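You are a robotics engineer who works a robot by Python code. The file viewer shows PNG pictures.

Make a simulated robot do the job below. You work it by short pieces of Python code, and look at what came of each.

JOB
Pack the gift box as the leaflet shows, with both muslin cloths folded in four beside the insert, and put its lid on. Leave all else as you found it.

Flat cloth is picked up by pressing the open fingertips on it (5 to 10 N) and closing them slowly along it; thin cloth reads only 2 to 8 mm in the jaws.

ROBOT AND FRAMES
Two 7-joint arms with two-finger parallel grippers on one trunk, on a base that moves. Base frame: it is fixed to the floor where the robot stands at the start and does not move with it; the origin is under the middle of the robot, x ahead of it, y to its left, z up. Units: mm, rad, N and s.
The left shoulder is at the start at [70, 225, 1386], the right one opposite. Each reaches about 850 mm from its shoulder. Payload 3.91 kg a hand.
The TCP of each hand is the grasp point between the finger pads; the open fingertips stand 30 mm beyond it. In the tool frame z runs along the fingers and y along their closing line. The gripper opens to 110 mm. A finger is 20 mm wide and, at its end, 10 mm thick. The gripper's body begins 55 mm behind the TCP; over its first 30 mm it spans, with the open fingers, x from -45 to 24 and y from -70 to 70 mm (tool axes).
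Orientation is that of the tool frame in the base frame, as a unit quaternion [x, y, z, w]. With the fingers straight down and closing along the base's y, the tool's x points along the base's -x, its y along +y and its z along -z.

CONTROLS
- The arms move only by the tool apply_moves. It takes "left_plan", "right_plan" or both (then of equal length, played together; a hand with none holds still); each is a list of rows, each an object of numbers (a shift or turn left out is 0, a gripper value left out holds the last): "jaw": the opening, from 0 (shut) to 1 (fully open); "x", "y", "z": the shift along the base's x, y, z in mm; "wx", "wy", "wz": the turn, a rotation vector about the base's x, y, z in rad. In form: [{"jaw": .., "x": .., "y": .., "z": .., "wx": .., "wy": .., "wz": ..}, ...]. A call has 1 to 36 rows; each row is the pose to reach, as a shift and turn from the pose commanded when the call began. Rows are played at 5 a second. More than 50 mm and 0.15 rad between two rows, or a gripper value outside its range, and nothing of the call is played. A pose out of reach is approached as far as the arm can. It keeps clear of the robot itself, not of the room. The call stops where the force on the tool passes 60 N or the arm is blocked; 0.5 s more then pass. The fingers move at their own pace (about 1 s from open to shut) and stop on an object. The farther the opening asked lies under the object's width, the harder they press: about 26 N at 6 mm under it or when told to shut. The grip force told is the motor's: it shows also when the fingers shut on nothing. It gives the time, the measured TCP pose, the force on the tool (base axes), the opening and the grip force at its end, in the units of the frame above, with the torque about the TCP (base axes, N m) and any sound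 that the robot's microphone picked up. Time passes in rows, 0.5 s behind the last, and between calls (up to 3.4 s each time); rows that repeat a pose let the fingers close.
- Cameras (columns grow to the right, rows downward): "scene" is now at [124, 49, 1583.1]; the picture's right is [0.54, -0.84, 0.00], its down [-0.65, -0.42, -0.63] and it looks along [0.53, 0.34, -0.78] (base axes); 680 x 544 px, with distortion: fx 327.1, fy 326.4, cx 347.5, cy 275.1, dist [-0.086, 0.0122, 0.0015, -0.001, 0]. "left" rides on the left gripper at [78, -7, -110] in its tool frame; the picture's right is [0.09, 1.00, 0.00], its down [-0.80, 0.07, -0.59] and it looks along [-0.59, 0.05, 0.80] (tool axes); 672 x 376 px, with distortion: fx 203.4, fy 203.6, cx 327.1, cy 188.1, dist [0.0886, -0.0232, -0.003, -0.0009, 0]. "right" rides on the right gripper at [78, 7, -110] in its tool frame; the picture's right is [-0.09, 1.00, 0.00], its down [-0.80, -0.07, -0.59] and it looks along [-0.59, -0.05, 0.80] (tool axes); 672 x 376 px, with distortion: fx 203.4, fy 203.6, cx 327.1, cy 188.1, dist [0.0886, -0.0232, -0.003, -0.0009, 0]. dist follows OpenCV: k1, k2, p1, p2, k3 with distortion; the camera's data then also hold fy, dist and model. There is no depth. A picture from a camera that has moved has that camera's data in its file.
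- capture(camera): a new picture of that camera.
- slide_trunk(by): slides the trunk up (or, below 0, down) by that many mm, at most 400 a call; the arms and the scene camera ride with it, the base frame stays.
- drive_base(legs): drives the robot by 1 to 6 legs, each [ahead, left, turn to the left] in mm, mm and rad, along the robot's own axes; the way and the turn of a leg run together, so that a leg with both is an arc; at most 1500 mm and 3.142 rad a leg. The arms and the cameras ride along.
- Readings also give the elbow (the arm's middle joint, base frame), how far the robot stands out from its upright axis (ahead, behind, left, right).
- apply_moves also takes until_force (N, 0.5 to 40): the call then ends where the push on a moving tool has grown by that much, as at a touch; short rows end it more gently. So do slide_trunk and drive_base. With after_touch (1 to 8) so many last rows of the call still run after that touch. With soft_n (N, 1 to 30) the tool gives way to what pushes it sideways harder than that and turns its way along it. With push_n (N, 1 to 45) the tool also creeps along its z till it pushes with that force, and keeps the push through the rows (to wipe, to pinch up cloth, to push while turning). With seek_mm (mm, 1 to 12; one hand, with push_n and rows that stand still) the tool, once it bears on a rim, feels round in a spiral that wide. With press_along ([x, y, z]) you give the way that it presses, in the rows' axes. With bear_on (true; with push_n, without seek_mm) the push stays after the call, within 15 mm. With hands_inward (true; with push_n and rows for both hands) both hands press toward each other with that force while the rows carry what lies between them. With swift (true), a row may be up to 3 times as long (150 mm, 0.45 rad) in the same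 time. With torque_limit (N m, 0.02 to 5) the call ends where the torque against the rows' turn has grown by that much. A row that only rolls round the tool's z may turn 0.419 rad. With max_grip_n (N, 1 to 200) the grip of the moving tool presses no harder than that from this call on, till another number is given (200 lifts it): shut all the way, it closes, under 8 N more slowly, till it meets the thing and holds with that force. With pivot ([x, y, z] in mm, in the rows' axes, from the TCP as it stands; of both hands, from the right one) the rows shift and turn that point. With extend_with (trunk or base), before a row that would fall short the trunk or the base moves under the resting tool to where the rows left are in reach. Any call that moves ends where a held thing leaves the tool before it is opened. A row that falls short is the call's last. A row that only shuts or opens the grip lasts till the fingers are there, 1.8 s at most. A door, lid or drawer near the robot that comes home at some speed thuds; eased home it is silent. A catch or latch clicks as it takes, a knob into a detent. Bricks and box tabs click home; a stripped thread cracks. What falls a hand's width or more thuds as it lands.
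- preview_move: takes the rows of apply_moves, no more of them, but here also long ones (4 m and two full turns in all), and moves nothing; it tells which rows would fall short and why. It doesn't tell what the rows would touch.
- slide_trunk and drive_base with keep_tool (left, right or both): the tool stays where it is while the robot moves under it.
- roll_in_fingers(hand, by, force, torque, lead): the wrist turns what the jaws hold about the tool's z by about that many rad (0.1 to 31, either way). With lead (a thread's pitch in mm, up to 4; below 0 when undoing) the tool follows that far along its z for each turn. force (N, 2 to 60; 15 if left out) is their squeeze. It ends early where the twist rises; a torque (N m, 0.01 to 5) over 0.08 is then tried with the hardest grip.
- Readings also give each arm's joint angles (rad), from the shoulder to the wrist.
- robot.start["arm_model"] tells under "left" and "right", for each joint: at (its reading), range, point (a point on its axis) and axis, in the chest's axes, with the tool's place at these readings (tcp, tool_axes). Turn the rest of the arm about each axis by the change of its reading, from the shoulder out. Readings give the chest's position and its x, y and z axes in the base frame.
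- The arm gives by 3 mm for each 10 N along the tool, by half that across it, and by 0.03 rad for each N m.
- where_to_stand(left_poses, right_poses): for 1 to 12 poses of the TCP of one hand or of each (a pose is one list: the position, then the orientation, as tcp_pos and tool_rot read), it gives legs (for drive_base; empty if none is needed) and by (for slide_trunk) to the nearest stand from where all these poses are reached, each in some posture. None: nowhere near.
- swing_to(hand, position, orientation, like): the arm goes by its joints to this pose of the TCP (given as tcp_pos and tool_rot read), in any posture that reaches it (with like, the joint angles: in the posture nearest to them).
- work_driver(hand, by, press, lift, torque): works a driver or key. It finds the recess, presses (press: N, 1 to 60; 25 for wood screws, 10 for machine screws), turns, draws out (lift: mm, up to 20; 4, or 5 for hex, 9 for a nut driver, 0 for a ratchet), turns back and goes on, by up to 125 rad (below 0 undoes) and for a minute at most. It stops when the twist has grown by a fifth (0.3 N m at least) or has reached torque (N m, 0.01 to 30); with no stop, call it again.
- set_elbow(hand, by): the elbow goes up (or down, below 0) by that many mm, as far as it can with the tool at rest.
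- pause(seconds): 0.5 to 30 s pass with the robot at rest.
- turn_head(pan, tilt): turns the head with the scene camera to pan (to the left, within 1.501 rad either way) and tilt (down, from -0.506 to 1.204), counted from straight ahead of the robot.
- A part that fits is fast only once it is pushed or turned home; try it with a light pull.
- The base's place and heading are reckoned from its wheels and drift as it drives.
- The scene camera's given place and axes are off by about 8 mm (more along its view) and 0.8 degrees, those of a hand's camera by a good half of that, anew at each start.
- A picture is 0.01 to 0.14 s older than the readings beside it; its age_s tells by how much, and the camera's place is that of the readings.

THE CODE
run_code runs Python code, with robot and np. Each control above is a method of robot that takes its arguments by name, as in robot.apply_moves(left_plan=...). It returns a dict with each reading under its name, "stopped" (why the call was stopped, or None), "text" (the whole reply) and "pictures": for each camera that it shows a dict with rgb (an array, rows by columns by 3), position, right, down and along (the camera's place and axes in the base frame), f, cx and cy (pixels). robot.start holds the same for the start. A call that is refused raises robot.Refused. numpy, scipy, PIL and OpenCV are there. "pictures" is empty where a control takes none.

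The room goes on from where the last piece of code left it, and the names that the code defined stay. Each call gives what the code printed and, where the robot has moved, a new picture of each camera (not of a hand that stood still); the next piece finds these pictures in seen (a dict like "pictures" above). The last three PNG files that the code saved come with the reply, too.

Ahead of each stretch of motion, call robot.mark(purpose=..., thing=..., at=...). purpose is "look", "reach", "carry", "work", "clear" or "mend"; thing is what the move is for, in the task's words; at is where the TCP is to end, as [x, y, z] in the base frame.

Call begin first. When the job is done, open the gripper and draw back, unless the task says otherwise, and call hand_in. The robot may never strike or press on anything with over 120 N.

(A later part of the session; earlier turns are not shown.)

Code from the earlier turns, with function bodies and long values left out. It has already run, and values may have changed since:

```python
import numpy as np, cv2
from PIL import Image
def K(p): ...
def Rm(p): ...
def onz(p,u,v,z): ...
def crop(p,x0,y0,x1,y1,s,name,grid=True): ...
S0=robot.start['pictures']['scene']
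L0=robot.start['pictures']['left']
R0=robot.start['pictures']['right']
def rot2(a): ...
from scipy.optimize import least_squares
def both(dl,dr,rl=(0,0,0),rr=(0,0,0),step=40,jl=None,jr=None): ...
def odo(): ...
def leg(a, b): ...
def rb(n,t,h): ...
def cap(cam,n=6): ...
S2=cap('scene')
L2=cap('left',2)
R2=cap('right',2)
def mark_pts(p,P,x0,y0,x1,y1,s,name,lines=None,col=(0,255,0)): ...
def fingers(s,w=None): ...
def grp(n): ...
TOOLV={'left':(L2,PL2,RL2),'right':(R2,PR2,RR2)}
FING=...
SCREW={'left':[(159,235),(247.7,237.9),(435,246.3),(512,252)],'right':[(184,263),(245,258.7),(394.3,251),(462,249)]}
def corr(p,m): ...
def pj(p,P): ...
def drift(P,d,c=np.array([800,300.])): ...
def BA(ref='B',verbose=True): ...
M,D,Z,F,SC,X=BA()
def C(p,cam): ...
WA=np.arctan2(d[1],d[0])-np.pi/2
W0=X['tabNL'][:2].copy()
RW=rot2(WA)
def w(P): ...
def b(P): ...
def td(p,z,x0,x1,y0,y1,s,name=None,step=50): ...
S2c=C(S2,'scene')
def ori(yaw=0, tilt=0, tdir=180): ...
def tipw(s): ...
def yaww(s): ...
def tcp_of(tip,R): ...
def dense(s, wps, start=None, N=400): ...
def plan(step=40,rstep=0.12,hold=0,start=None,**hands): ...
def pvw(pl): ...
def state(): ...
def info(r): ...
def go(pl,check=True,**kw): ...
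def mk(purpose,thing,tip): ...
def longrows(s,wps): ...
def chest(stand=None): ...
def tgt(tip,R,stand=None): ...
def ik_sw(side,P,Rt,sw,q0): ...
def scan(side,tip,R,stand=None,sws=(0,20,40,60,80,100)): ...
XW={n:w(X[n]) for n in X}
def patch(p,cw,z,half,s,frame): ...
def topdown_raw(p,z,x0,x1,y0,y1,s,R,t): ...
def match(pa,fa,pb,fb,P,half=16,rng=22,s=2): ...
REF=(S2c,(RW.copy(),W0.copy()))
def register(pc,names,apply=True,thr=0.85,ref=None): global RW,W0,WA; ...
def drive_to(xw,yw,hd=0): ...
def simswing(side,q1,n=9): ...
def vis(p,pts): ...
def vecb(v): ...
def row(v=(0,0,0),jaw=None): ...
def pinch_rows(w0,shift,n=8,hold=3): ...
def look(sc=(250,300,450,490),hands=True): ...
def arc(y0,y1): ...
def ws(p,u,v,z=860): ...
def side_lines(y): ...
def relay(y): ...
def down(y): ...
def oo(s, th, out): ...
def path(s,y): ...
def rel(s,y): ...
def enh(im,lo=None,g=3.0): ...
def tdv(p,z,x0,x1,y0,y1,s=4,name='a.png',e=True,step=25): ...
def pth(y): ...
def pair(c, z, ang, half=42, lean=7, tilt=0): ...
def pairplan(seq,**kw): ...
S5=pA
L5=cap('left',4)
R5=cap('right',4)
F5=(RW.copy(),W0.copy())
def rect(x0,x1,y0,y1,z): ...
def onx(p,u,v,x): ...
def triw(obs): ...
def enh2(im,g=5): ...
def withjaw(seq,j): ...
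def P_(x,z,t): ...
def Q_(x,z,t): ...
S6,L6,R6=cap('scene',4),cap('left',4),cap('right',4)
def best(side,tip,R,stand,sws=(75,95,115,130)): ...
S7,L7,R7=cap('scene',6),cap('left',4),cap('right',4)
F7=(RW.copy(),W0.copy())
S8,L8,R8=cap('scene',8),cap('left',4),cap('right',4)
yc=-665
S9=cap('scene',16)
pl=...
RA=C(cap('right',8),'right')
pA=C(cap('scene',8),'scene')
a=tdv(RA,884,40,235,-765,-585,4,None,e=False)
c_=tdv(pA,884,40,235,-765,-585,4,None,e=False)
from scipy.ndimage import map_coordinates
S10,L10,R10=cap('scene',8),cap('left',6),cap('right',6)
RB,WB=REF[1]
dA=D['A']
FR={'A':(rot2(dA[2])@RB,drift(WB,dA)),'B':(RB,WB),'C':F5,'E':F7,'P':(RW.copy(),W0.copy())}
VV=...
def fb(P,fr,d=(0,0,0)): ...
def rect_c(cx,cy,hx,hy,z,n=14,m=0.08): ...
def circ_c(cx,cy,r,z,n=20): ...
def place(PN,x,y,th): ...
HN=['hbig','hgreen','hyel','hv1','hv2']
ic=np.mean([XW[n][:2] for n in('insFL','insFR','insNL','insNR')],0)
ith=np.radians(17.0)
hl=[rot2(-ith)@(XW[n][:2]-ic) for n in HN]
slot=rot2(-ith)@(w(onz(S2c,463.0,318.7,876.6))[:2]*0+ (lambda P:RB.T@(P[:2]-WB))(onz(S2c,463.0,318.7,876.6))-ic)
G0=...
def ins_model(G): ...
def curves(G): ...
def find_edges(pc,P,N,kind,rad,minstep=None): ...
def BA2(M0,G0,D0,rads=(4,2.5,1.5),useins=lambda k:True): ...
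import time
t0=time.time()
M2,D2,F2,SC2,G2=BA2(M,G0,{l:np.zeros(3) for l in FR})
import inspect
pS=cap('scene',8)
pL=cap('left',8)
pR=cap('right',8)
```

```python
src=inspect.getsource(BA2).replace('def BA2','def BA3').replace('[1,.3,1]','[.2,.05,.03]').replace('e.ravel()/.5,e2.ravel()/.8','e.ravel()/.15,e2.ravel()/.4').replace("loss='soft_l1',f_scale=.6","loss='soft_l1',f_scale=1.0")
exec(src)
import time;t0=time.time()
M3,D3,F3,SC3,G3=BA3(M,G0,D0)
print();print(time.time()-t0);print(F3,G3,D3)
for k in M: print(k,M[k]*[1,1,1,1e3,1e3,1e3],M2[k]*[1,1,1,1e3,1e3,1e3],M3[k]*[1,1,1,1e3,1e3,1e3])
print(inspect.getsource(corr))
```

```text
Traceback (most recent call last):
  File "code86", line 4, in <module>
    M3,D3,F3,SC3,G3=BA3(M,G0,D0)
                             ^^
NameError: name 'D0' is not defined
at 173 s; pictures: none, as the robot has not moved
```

```python
D0={l:np.zeros(3) for l in FR}
t0=time.time()
M3,D3,F3,SC3,G3=BA3(M,G0,D0)
print();print(time.time()-t0);print(F3,G3,D3)
for k in M: print(k,M[k]*[1,1,1,1e3,1e3,1e3],M2[k]*[1,1,1,1e3,1e3,1e3],M3[k]*[1,1,1,1e3,1e3,1e3])
```

```text
S0 ins 168 -0.10/0.32 | S0 box 70 -0.29/0.19 | L0 ins 106 -0.01/0.28 | R0 ins 67 -0.05/0.20 | R0 box 57 -0.33/0.33 | S2 ins 168 -0.10/0.13 | S2 box 128 -0.09/0.20 | L2 ins 61 -0.13/0.35 | L2 box 10 0.22/0.22 | R2 box 58 -0.39/0.41 | S5 ins 68 -0.09/0.33 | S5 box 118 -0.02/0.19 | L5 ins 168 -0.00/0.16 | L5 box 68 0.07/0.76 | R5 ins 168 0.05/0.38 | R5 box 32 0.08/0.61 | S6 ins 148 -0.09/0.16 | S6 box 146 -0.03/0.27 | R6 ins 47 0.27/0.73 | R6 box 44 -0.04/0.31 | S7 ins 150 -0.10/0.17 | S7 box 148 -0.01/0.29 | L7 ins 60 -0.10/0.45 | S8 ins 49 -0.01/0.18 | S8 box 156 0.09/0.28 | L8 ins 152 0.10/0.33 | L8 box 87 0.04/0.48 | R8 ins 149 0.01/0.16 | R8 box 55 0.03/0.32 | S9 ins 168 -0.09/0.17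 | S9 box 83 0.07/0.28 | S10 ins 90 -0.09/0.17 | S10 box 108 -0.01/0.28 | L10 ins 88 -0.10/0.29 | L10 box 68 -0.22/0.70 | R10 ins 168 -0.09/0.29 | R10 box 63 0.01/0.28 | 
 left fing [ 0.03  0.03  0.62  0.4   0.23 -0.18 -0.24 -0.36]

 right fing [ 0.42 -0.12  0.2   0.02  0.2   0.67  0.01 -0.13]

11.98301386833191
[ 9.25 55.39 29.99] {'ins': array([ 368.9 , -675.84,  295.11,   78.08,   93.77,  878.22]), 'holes': array([-37.86,  51.9 ,  27.68,  40.09,  51.78,  22.7 ,  46.94,  -5.93,  16.69,  54.9 , -59.74,  10.65,  15.92, -59.76,  10.7 ]), 'slot': array([-37.94, -57.75,  24.86,  13.36]), 'box': array([100.37, 167.29, 927.01,   4.52])} {'A': array([ 3.66, -0.01,  0.  ]), 'B': array([-0.49,  0.69,  0.  ]), 'C': array([-0.46, -0.33, -0.  ]), 'E': array([-1.07,  0.95,  0.01]), 'P': array([-0.71,  0.11,  0.  ])}
scene [ 3.27 -4.1  -9.71 21.   -1.4  -6.7 ] [  3.97  -7.33 -13.52  20.46  -2.42  -7.63] [  4.56  -3.75 -10.18  20.27  -2.79  -7.39]
left [-2.19  1.92 17.24  1.78 10.99  9.13] [-1.98  5.33 11.5   1.82 10.09 10.89] [-2.11  2.08 15.6   2.06  9.72 11.23]
right [ 1.28 -5.61  3.35  6.79 -3.11 -3.49] [ 0.9  -2.18 -2.24  8.02 -2.66 -5.7 ] [ 1.34 -5.42  1.69  8.89 -3.18 -5.5 ]
at 173 s; pictures: none, as the robot has not moved
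```

```python
print(FR['P'],RW,W0,WA,D3['P']*[1,1,1000]); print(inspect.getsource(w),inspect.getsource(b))
M_old=dict(M);M=dict(M3);G=G3
# fold corrections into the frames
FR3={}
for l in FR:
    o=fb([0,0,0],FR[l],D3[l])[:2];R_=FR[l][0]@rot2(D3[l][2]);FR3[l]=(R_,o)
RW,W0=FR3['P'];WA=np.arctan2(RW[1,0],RW[0,0]);print(RW,W0,WA)
def inW(k):
    # camera of stored view k expressed in the CURRENT base frame
    p,cam,l=VV[k];q=corr(p,M[cam]);R_,o=FR3[l];A=np.eye(3);A[:2,:2]=RW@R_.T
    pos=np.array(q['position'],float).copy();pos[:2]=RW@(R_.T@(pos[:2]-o))+W0
    q['position']=pos
    for n in('right','down','along'): q[n]=A@q[n]
    return q
def sheet(views,P,half,s,name,lines=None,pts=None,cols=4):
    ims=[]
    for k,q in views:
        uv=pj(q,b(P))[0];d=np.linalg.norm(b(P)-q['position']);hp=int(np.ceil(half*q['f']/d*1.15))+2
        H_,W_=q['rgb'].shape[:2]
        if not(0<uv[0]<W_ and 0<uv[1]<H_) or (b(P)-q['position'])@q['along']<0: continue
        sc=s/(2*hp);Mx=np.array([[sc,0,s/2-uv[0]*sc],[0,sc,s/2-uv[1]*sc]])
        im=cv2.warpAffine(np.ascontiguousarray(q['rgb']),Mx,(s,s),flags=cv2.INTER_CUBIC)
        for L in (lines or []):
            L=np.array([b(x) for x in L]);u=pj(q,L)@Mx[:,:2].T+Mx[:,2];cv2.polylines(im,[np.round(u*16).astype('i4')],False,(0,255,0),1,cv2.LINE_AA,4)
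        for x in (pts or []):
            u=(pj(q,b(x))@Mx[:,:2].T+Mx[:,2])[0];cv2.drawMarker(im,(int(round(u[0])),int(round(u[1]))),(0,255,255),cv2.MARKER_CROSS,7,1)
        cv2.putText(im,'%s (%.1f,%.1f) x%.2f'%(k,uv[0],uv[1],sc),(3,14),0,.45,(255,0,0),1);ims.append(im)
    while len(ims)%cols: ims.append(np.zeros((s,s,3),'u1'))
    Image.fromarray(np.vstack([np.hstack(ims[i:i+cols]) for i in range(0,len(ims),cols)])).save(name)
def boxl(cx,cy,th,hx,hy,z0,z1):
    c_=np.array([[1,1],[1,-1],[-1,-1],[-1,1],[1,1]])*[hx,hy]@rot2(np.radians(th)).T+[cx,cy]
    return [np.c_[c_,[z0]*5],np.c_[c_,[z1]*5]]+[[[*p_,z0],[*p_,z1]] for p_ in c_[:4]]
VW={k:inW(k) for k in VV}
TH=np.degrees(G['ins'][2]/1000);IC=G['ins'][:2]
def iw(l): return IC+rot2(np.radians(TH))@np.array(l,float)
tc=iw([-16,-12]);print(TH,tc)
sheet([(k,VW[k]) for k in['S0','S2','S9','S7','L5','R5','R8','R10','L8','L0','R0','S6']],[*tc,890],40,380,'a.png')
```

```text
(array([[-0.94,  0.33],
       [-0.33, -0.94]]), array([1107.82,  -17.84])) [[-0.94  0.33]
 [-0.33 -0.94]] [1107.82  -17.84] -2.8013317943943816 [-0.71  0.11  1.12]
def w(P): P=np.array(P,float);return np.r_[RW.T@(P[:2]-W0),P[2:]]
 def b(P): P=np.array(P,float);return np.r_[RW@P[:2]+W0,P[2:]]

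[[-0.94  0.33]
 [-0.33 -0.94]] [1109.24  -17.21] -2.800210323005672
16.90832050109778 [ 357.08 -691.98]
at 173 s; pictures: a.png
```

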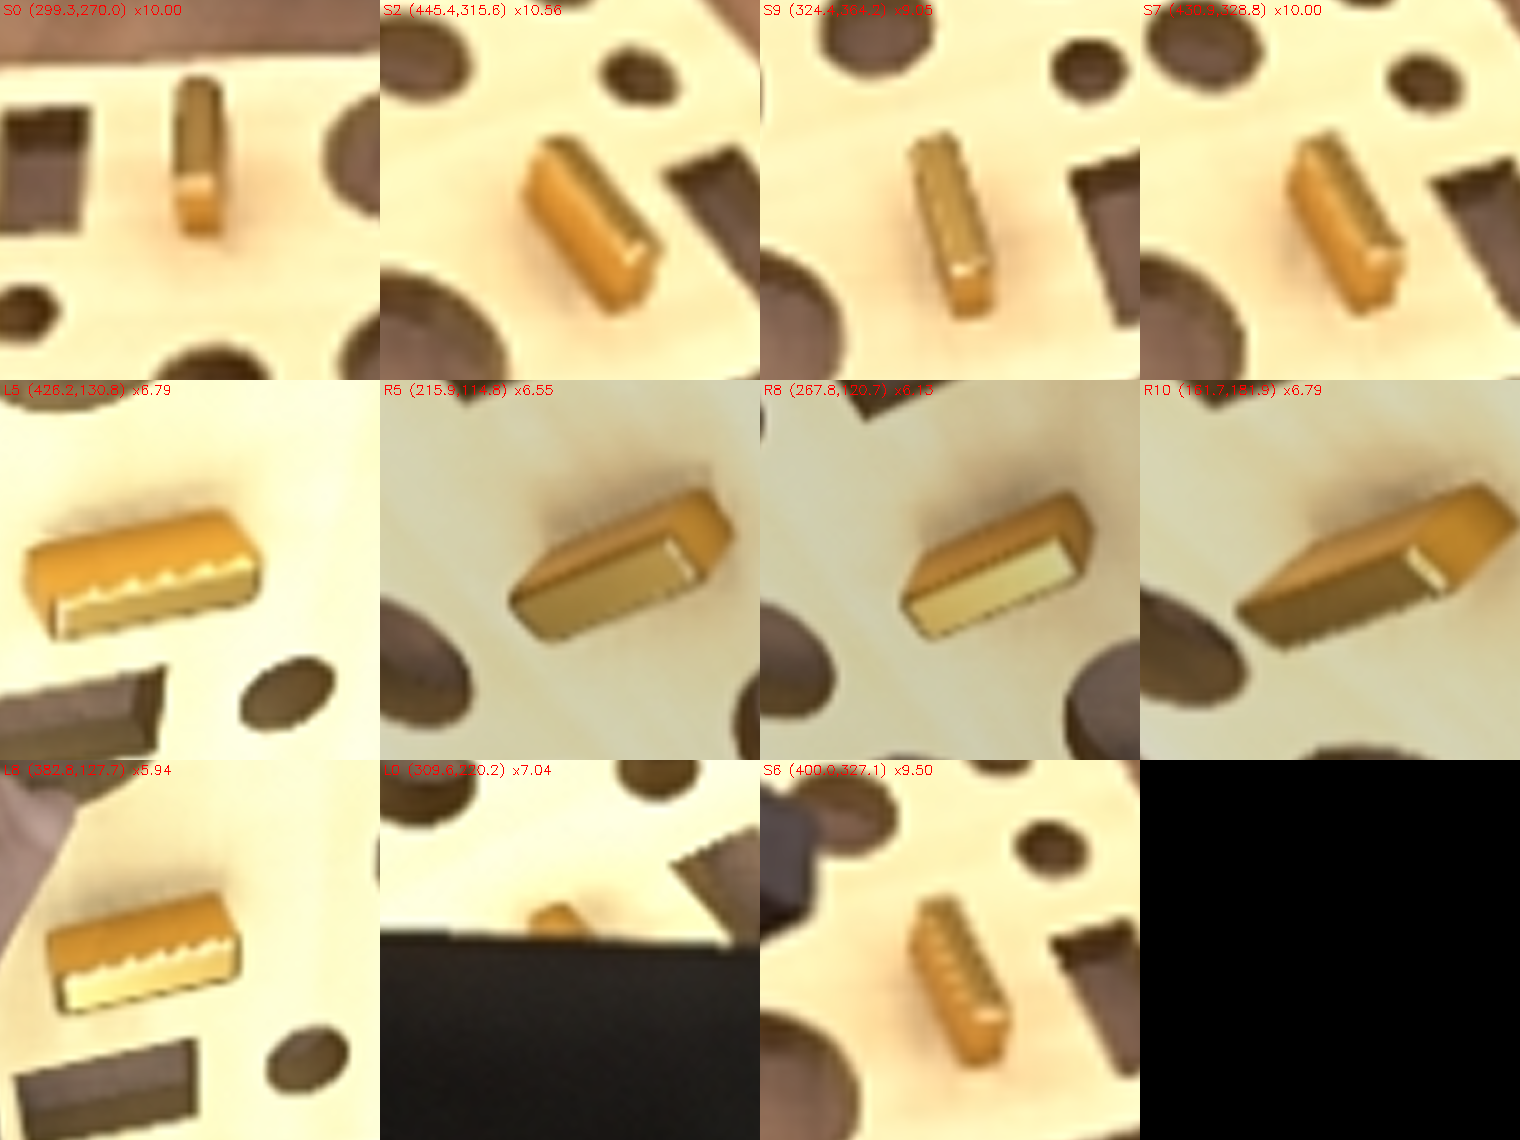

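```python
from scipy.spatial import ConvexHull
def bb(P): P=np.array(P,float);return np.c_[P[:,:2]@RW.T+W0,P[:,2]]
def silfit(model,x0,views,feat,rads=(3,2,1.2),prior=None,n=40,verbose=True,minstep=15):
    # model(x)-> 3D points (W) of a convex body; edges searched normal to hull, feat(rgb) higher INSIDE
    x=np.array(x0,float)
    for rad in rads:
        E=[]
        for k,q in views:
            uv=pj(q,bb(model(x)));hl=ConvexHull(uv).vertices;A_=hl;B_=np.roll(hl,-1)
            L=np.linalg.norm(uv[B_]-uv[A_],axis=1);cs=np.r_[0,np.cumsum(L)];t=(np.arange(n)+.5)/n*cs[-1];j=np.searchsorted(cs,t)-1;fr=(t-cs[j])/L[j]
            p0=uv[A_[j]]*(1-fr[:,None])+uv[B_[j]]*fr[:,None];tt=(uv[B_]-uv[A_])[j]/L[j][:,None];nn=np.stack([tt[:,1],-tt[:,0]],1)
            nn*=np.sign(np.sum(nn*(p0-uv.mean(0)),1))[:,None]
            s=np.arange(-rad-1,rad+1.01,.1);Q=p0[:,None]+s[None,:,None]*nn[:,None];im=q['rgb'].astype(float)
            pr=np.stack([map_coordinates(im[...,c_],[Q[...,1],Q[...,0]],order=3,mode='nearest') for c_ in range(3)],-1)
            if feat is None: g=np.linalg.norm(pr[:,:-10]-pr[:,10:],axis=-1)
            else: f_=feat(pr);g=f_[:,:-10]-f_[:,10:]
            sm=s[5:-5];g=np.where(np.abs(sm)<=rad,g,-1e3);jj=g.argmax(1);e=sm[jj];ok=(np.abs(e)<rad-.1)&(g.max(1)>minstep)
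            E.append((k,q,A_[j][ok],B_[j][ok],fr[ok],(p0+e[:,None]*nn)[ok],nn[ok]))
        def f(x,rep=False):
            P=bb(model(x));res=[]
            for k,q,a_,b_,fr,tg,nn in E:
                uv=pj(q,P);e=np.sum((uv[a_]*(1-fr[:,None])+uv[b_]*fr[:,None]-tg)*nn,1);res.append(e)
                if rep and len(e): print(k,len(e),'%.2f/%.2f'%(np.median(e),np.std(e)),end=' | ')
            if prior is not None: res.append((x-x0)/np.array(prior))
            return np.concatenate(res)
        x=least_squares(f,x,loss='soft_l1',f_scale=.3).x
    if verbose: f(x,True);print()
    return x
def boxp(cx,cy,th,hx,hy,z0,z1): return np.concatenate(boxl(cx,cy,th,hx,hy,z0,z1)[:2])
tabm=lambda x: boxp(*iw(x[:2]),TH,x[2],x[3],878.2,x[4])
vs=[(k,VW[k]) for k in['S0','S2','S9','S7','L5','R5','R8','R10','L8','S6']]
xt=silfit(tabm,[-15,-14,15,4,900],vs,lambda p:-p[...,2],minstep=25);print(xt,iw(xt[:2]))
sheet(vs,[*tc,890],40,380,'a.png',lines=boxl(*iw(xt[:2]),TH,xt[2],xt[3],878.2,xt[4]))
```

```text
S0 36 -0.23/0.34 | S2 31 0.18/0.29 | S9 33 -0.29/0.37 | S7 33 0.04/0.27 | L5 32 0.14/0.26 | R5 22 0.03/0.47 | R8 26 0.13/0.42 | R10 23 -0.11/0.33 | L8 32 0.07/0.18 | S6 33 0.09/0.21 | 
[-20.34  -9.49  13.27   5.48 903.72] [ 352.2  -690.84]
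at 173 s; pictures: a.png
```

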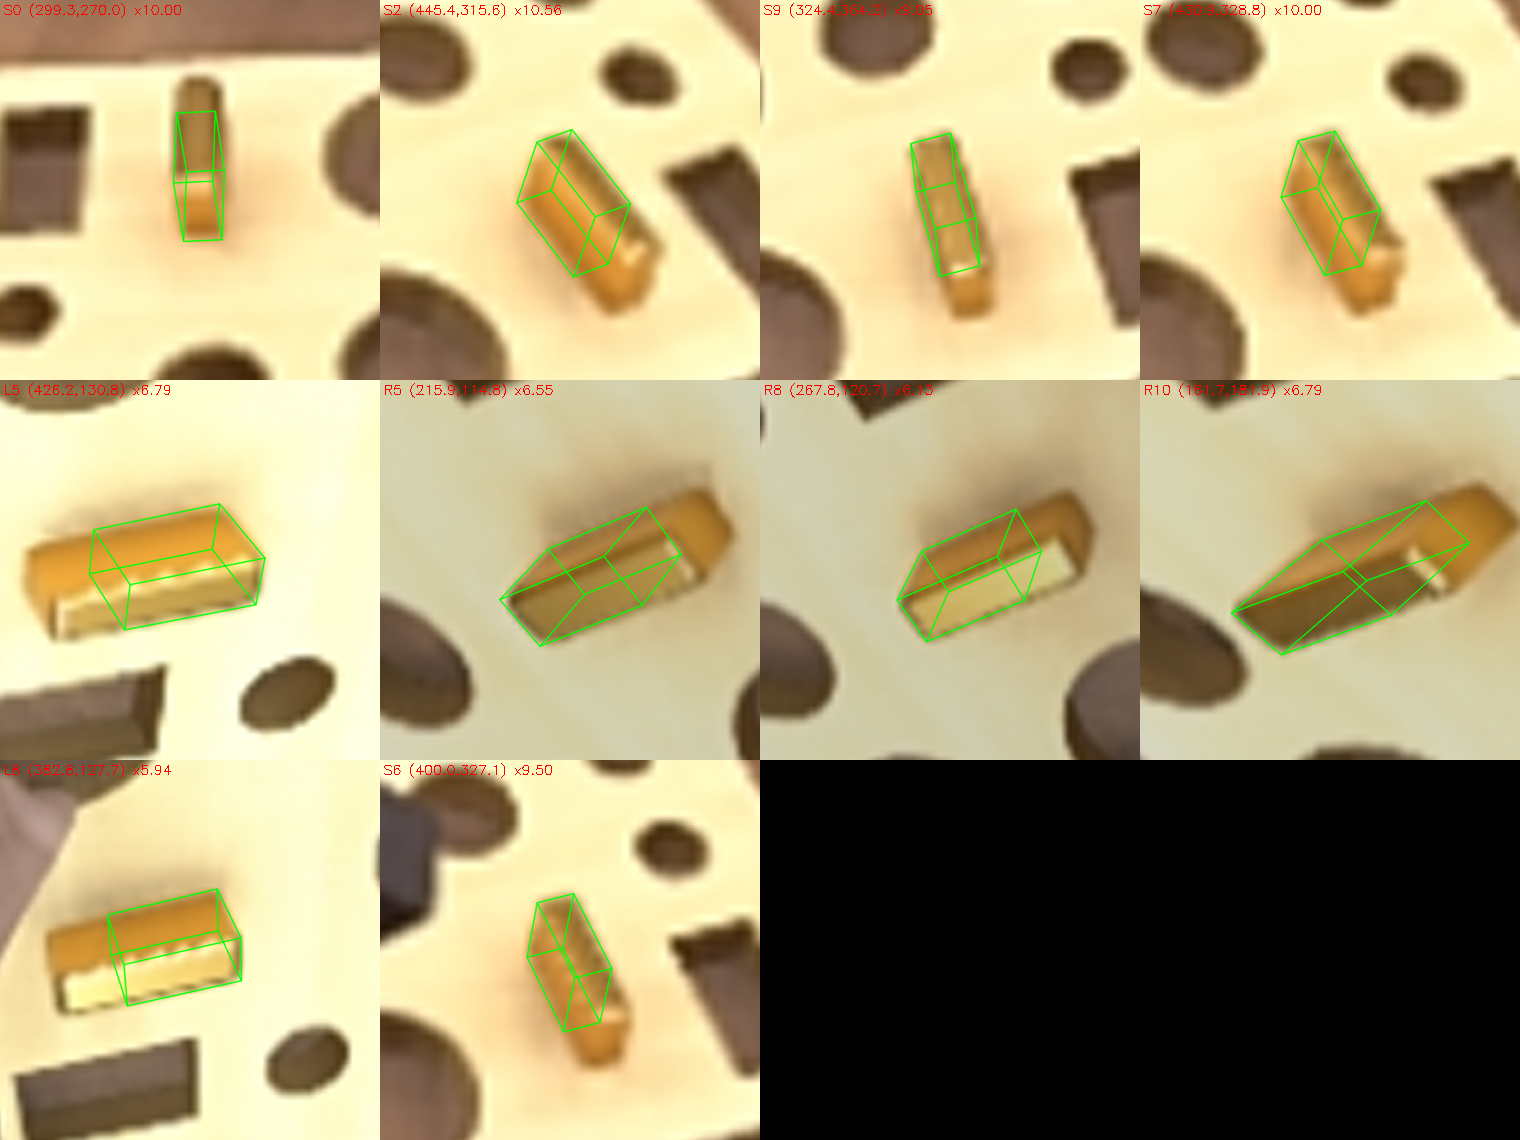

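```python
xt=silfit(tabm,[-27,-9.5,20,5,902],vs,lambda p:-p[...,2],minstep=25);print(xt,iw(xt[:2]))
sheet(vs,[*iw(xt[:2]),890],40,380,'a.png',lines=boxl(*iw(xt[:2]),TH,xt[2],xt[3],878.2,xt[4]))
Image.fromarray(cv2.resize(VV['S9'][0]['rgb'][230:544,60:600],None,fx=2.8,fy=2.8,interpolation=cv2.INTER_CUBIC)).save('b.png')
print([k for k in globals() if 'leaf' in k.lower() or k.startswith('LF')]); import glob; print(glob.glob('*.png'))
```

```text
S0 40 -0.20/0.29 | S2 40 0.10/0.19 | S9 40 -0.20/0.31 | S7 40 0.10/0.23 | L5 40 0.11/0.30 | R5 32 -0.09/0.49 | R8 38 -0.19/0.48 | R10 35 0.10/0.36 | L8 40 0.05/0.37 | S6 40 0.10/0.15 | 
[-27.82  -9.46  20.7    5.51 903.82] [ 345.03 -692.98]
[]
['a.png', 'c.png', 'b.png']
at 173 s; pictures: a.png, b.png
```

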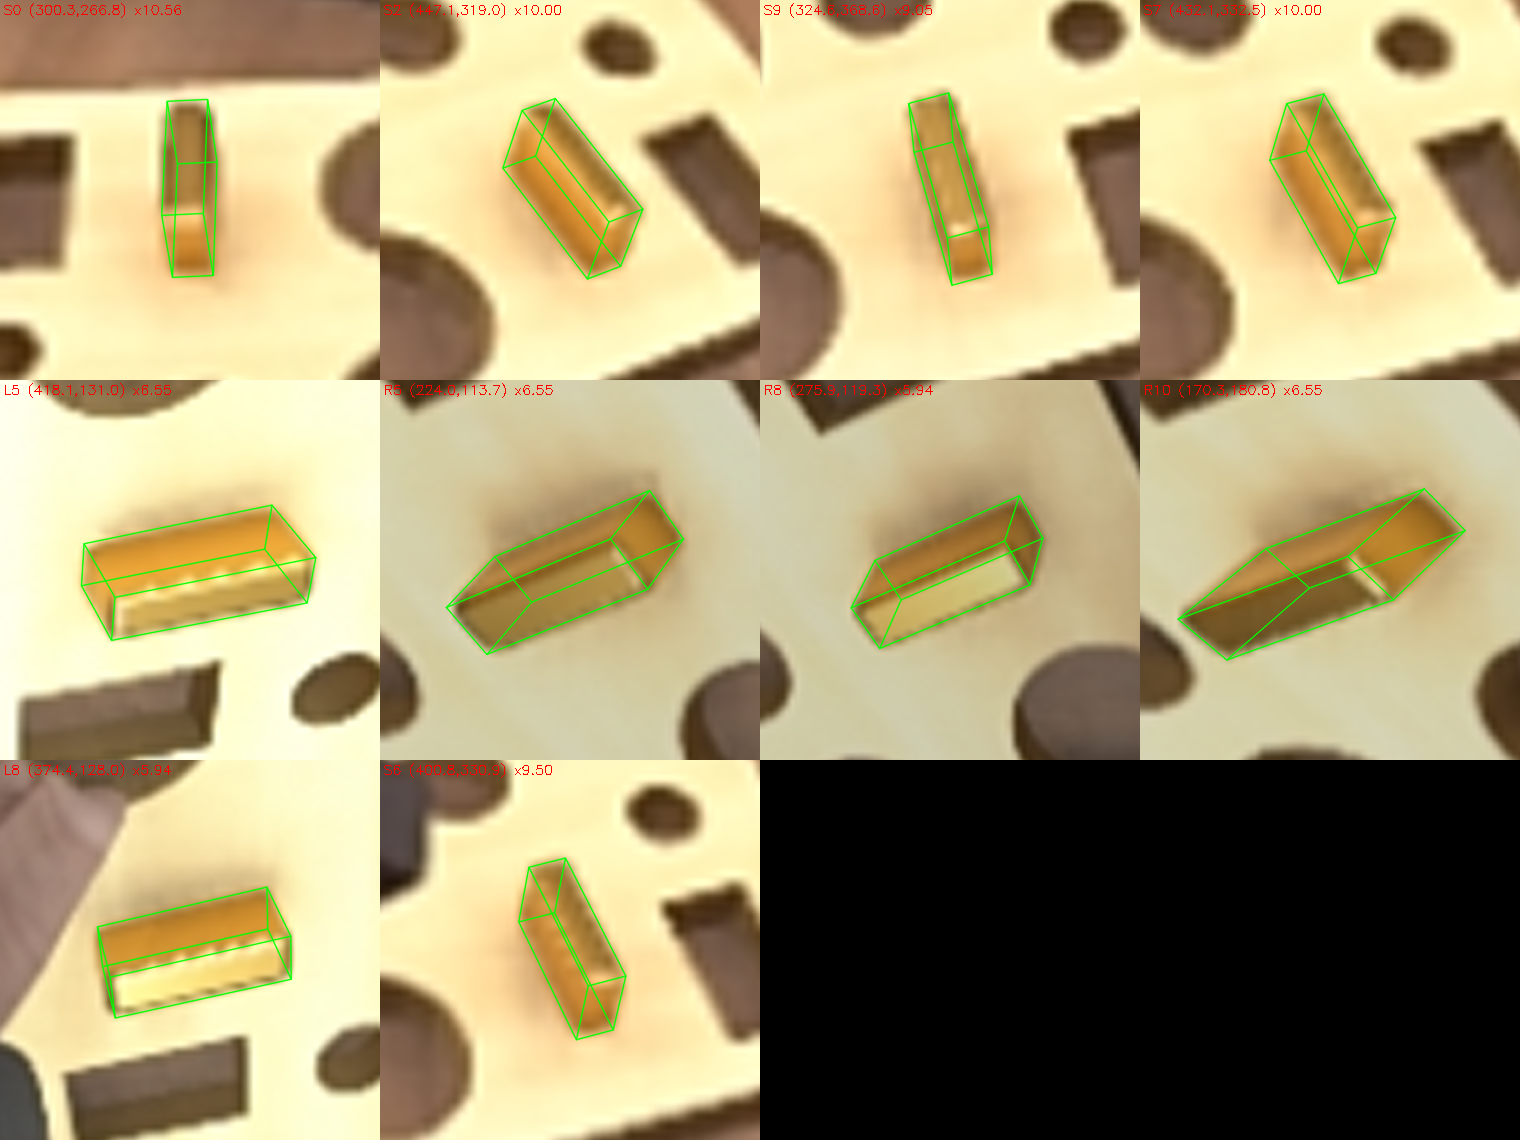

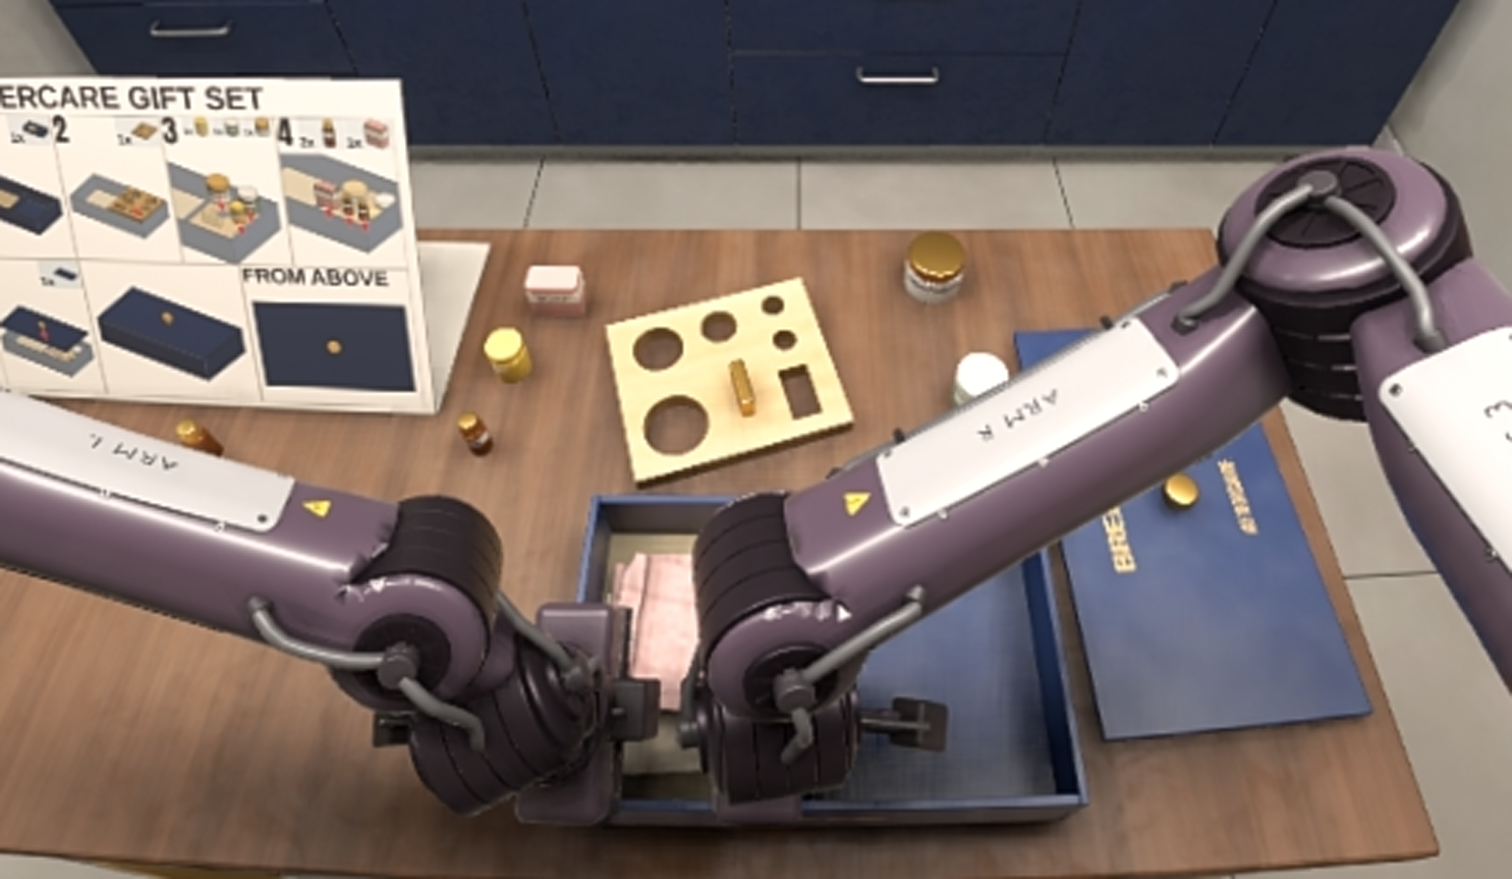

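```python
cur=[('Sn',C(pS,'scene')),('Ln',C(pL,'left')),('Rn',C(pR,'right'))]
allv=list(VW.items())
sheet(allv,[482,-872,882],50,300,'a.png',cols=5)
sheet(allv,[355,-905,882],50,300,'b.png',cols=5)
sheet(allv,[384,-479,882],45,300,'c.png',cols=5)
```

```text
at 173 s; pictures: a.png, b.png, c.png
```

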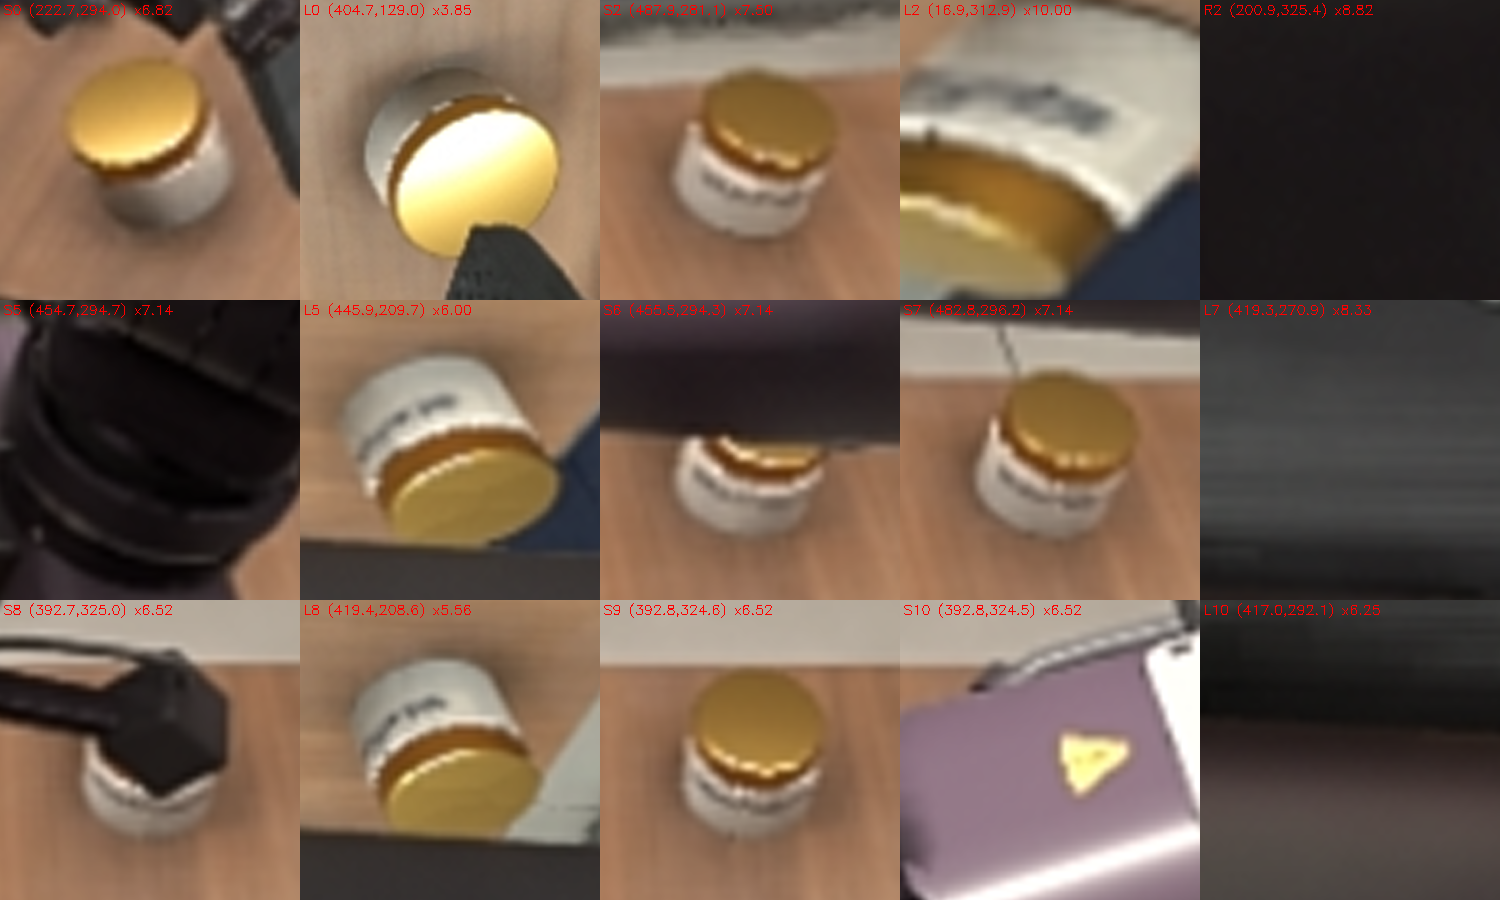

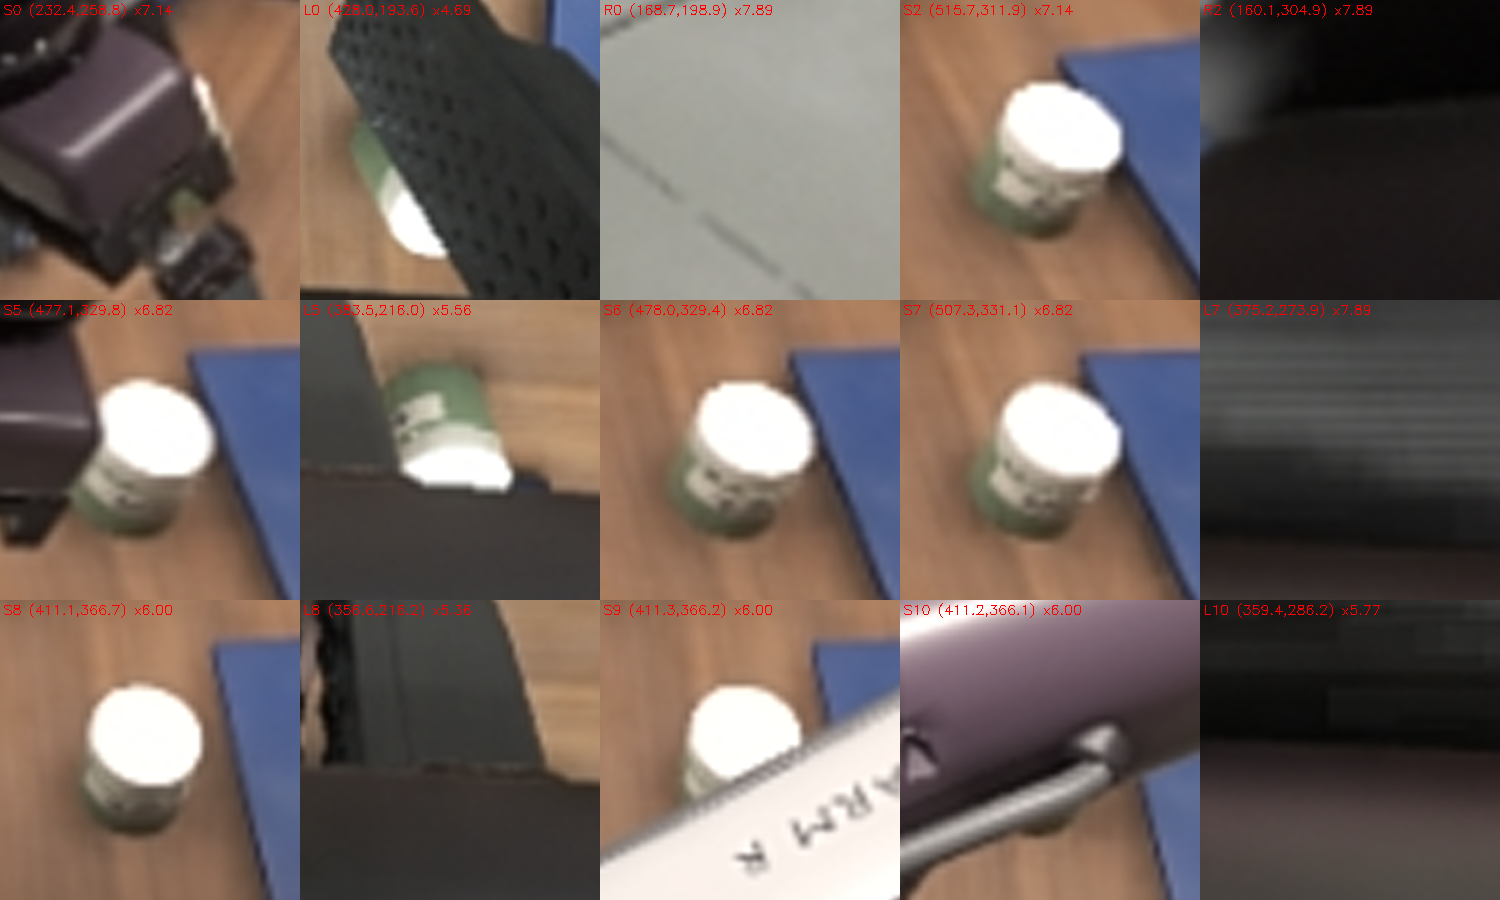

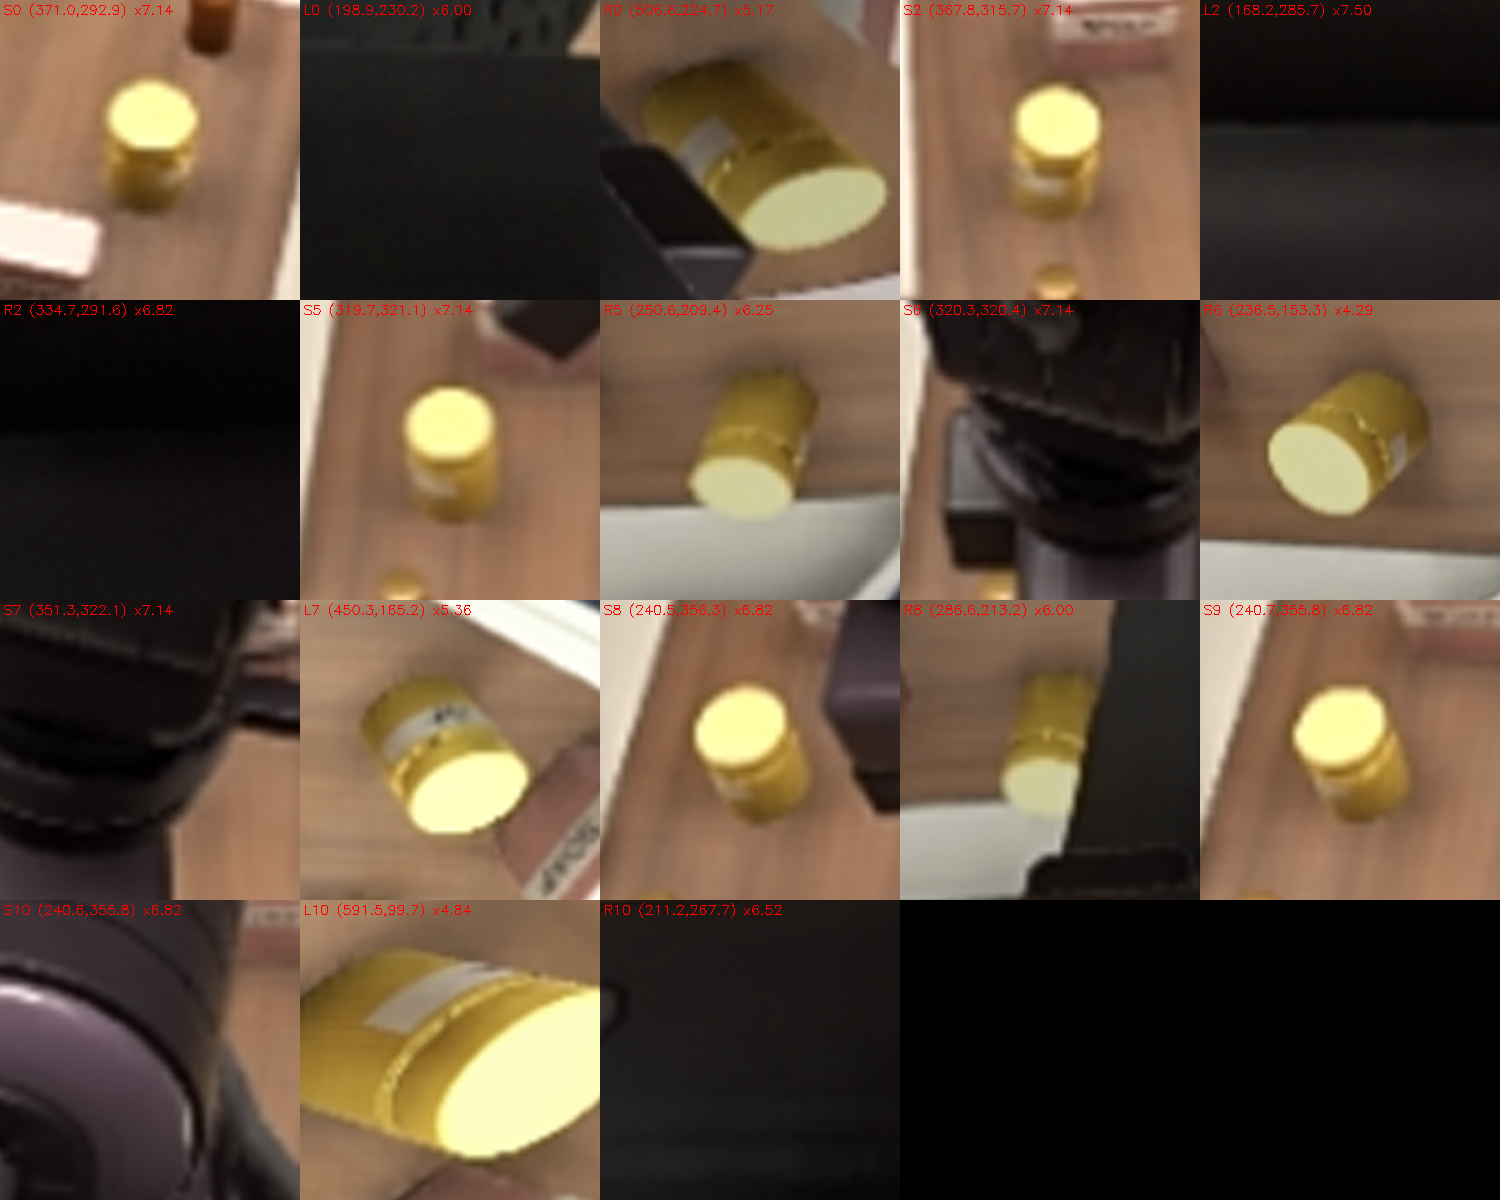

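```python
def ring(cx,cy,r,z,n=48):
    a=np.linspace(0,2*np.pi,n+1);return np.c_[cx+r*np.cos(a),cy+r*np.sin(a),np.full(n+1,z)]
def jarl(x): # cx,cy,rb,rc,z0,zs,top
    return [ring(x[0],x[1],x[2],x[4]),ring(x[0],x[1],x[2],x[5]),ring(x[0],x[1],x[3],x[6])]
jarm=lambda x: np.concatenate([r_[:-1] for r_ in jarl(x)])
OB={}
for nm,x0,ks,fn in[('gold',[482,-872,26,24.5,859,890,903],['S0','L0','S2','L5','S7','L8','S9'],'a.png'),('green',[355,-905,21,20.5,859,890,905],['S2','S5','S6','S7','S8','L5'],'b.png'),('yellow',[384,-479,15,14.5,859,890,902],['S0','R0','S2','S5','R5','R6','L7','S8','S9','L10'],'c.png')]:
    vs=[(k,VW[k]) for k in ks]
    x=silfit(jarm,x0,vs,None,rads=(3,2,1.2,1.2),prior=[50,50,10,10,10,.5,20],minstep=18,n=50);OB[nm]=x;print(nm,x)
    sheet(vs,[x[0],x[1],882],45,300,fn,lines=jarl(x),cols=5)
```

```text
S0 42 0.08/0.48 | L0 37 0.11/0.38 | S2 48 -0.06/0.34 | L5 44 0.03/0.36 | S7 45 -0.04/0.42 | L8 43 -0.05/0.51 | S9 38 -0.12/0.51 | 
gold [ 478.93 -872.09   25.97   25.95  860.81  890.    906.7 ]
S2 45 0.01/0.38 | S5 43 -0.07/0.37 | S6 43 -0.01/0.35 | S7 42 0.03/0.26 | S8 40 -0.10/0.44 | L5 20 0.28/0.41 | 
green [ 348.79 -898.81   16.88   22.23  870.25  890.    905.33]
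S0 41 0.18/0.46 | R0 42 0.10/0.24 | S2 43 -0.02/0.26 | S5 40 -0.12/0.31 | R5 32 -0.03/0.52 | R6 37 0.38/0.62 | L7 42 0.08/0.42 | S8 47 -0.12/0.31 | S9 44 -0.07/0.24 | L10 47 -0.14/0.40 | 
yellow [ 381.87 -480.34   15.82   15.78  859.94  890.    902.33]
at 173 s; pictures: a.png, b.png, c.png
```

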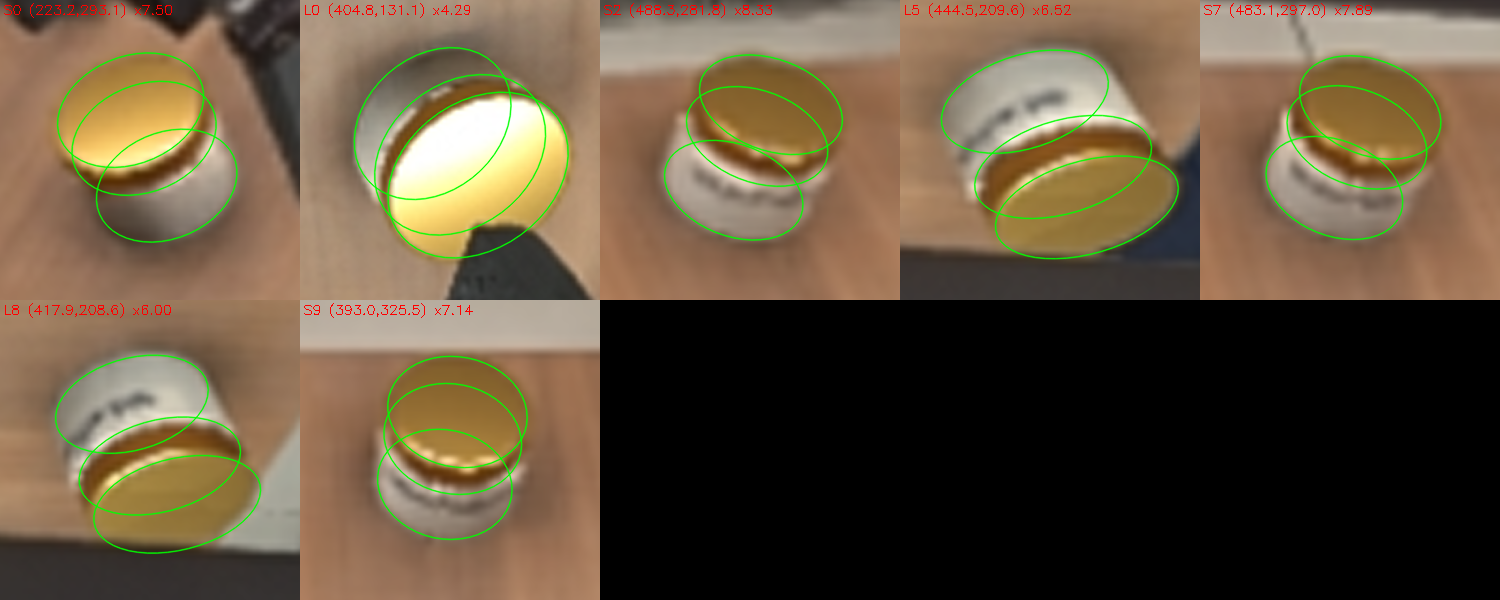

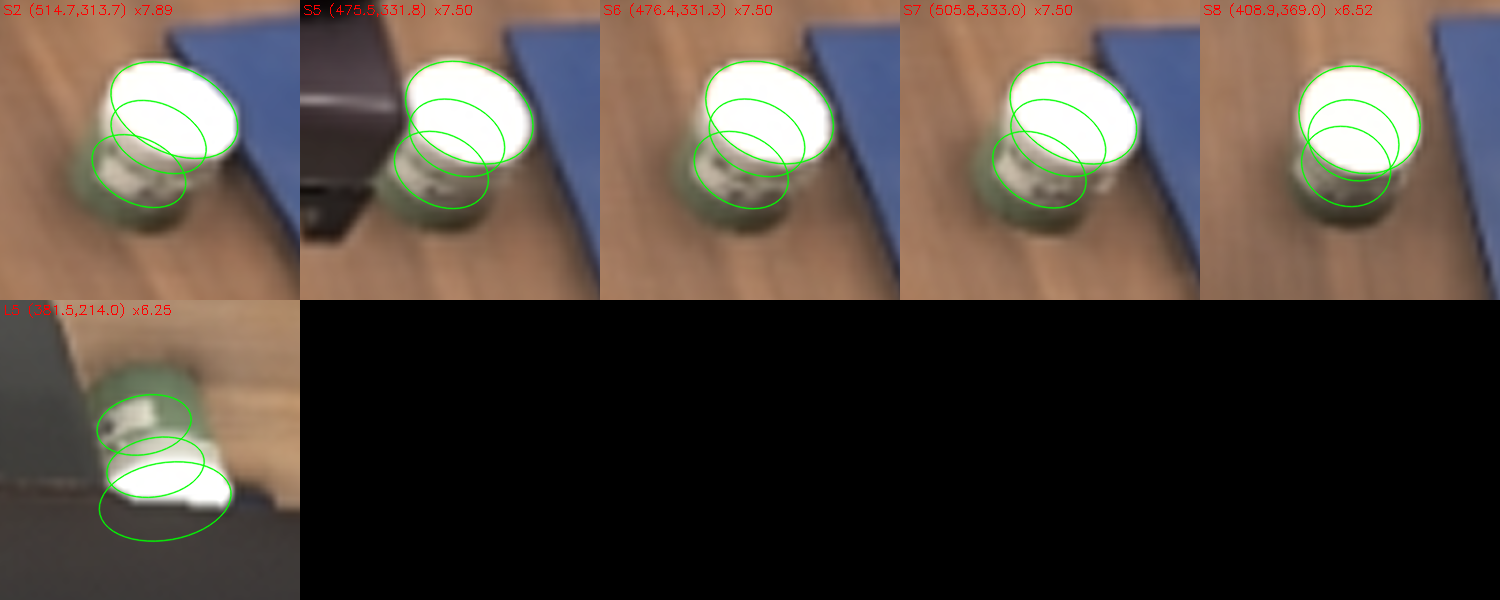

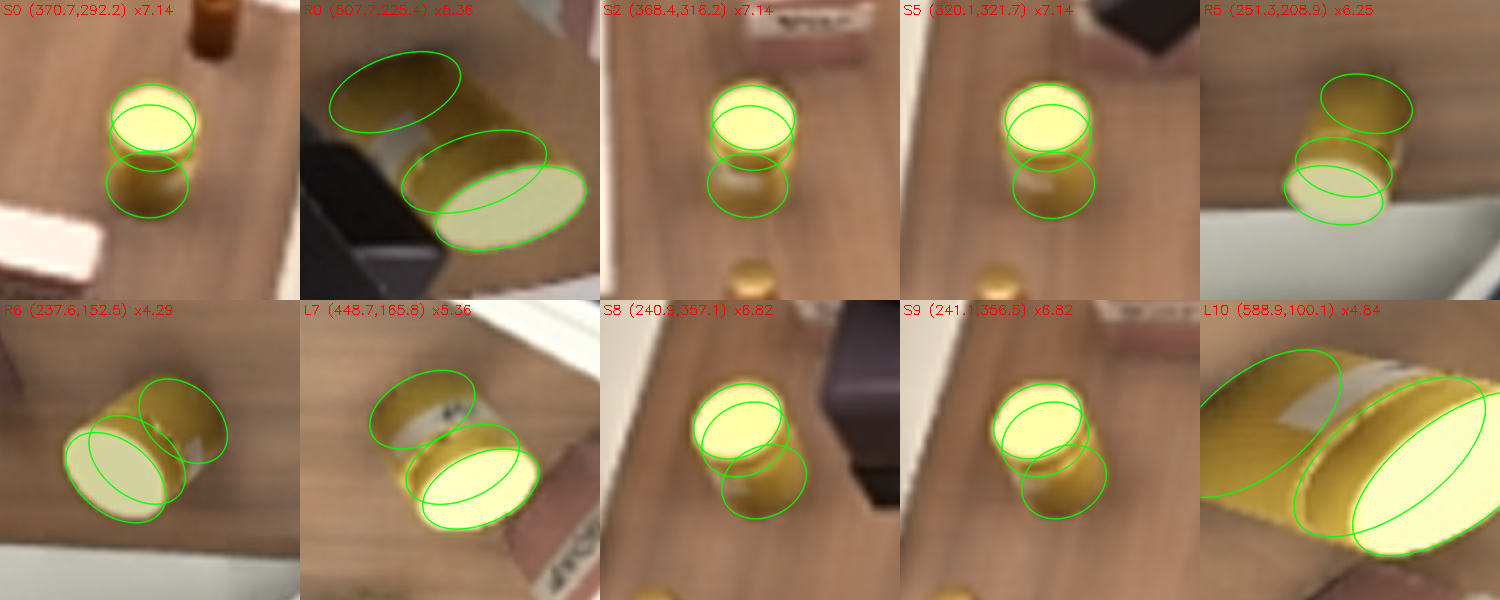

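```python
sheet(allv,[305,-470,882],40,300,'a.png',cols=5)
sheet(allv,[297,-228,882],40,300,'b.png',cols=5)
sheet(allv,[455,-515,882],55,300,'c.png',cols=5)
```

```text
at 173 s; pictures: a.png, b.png, c.png
```

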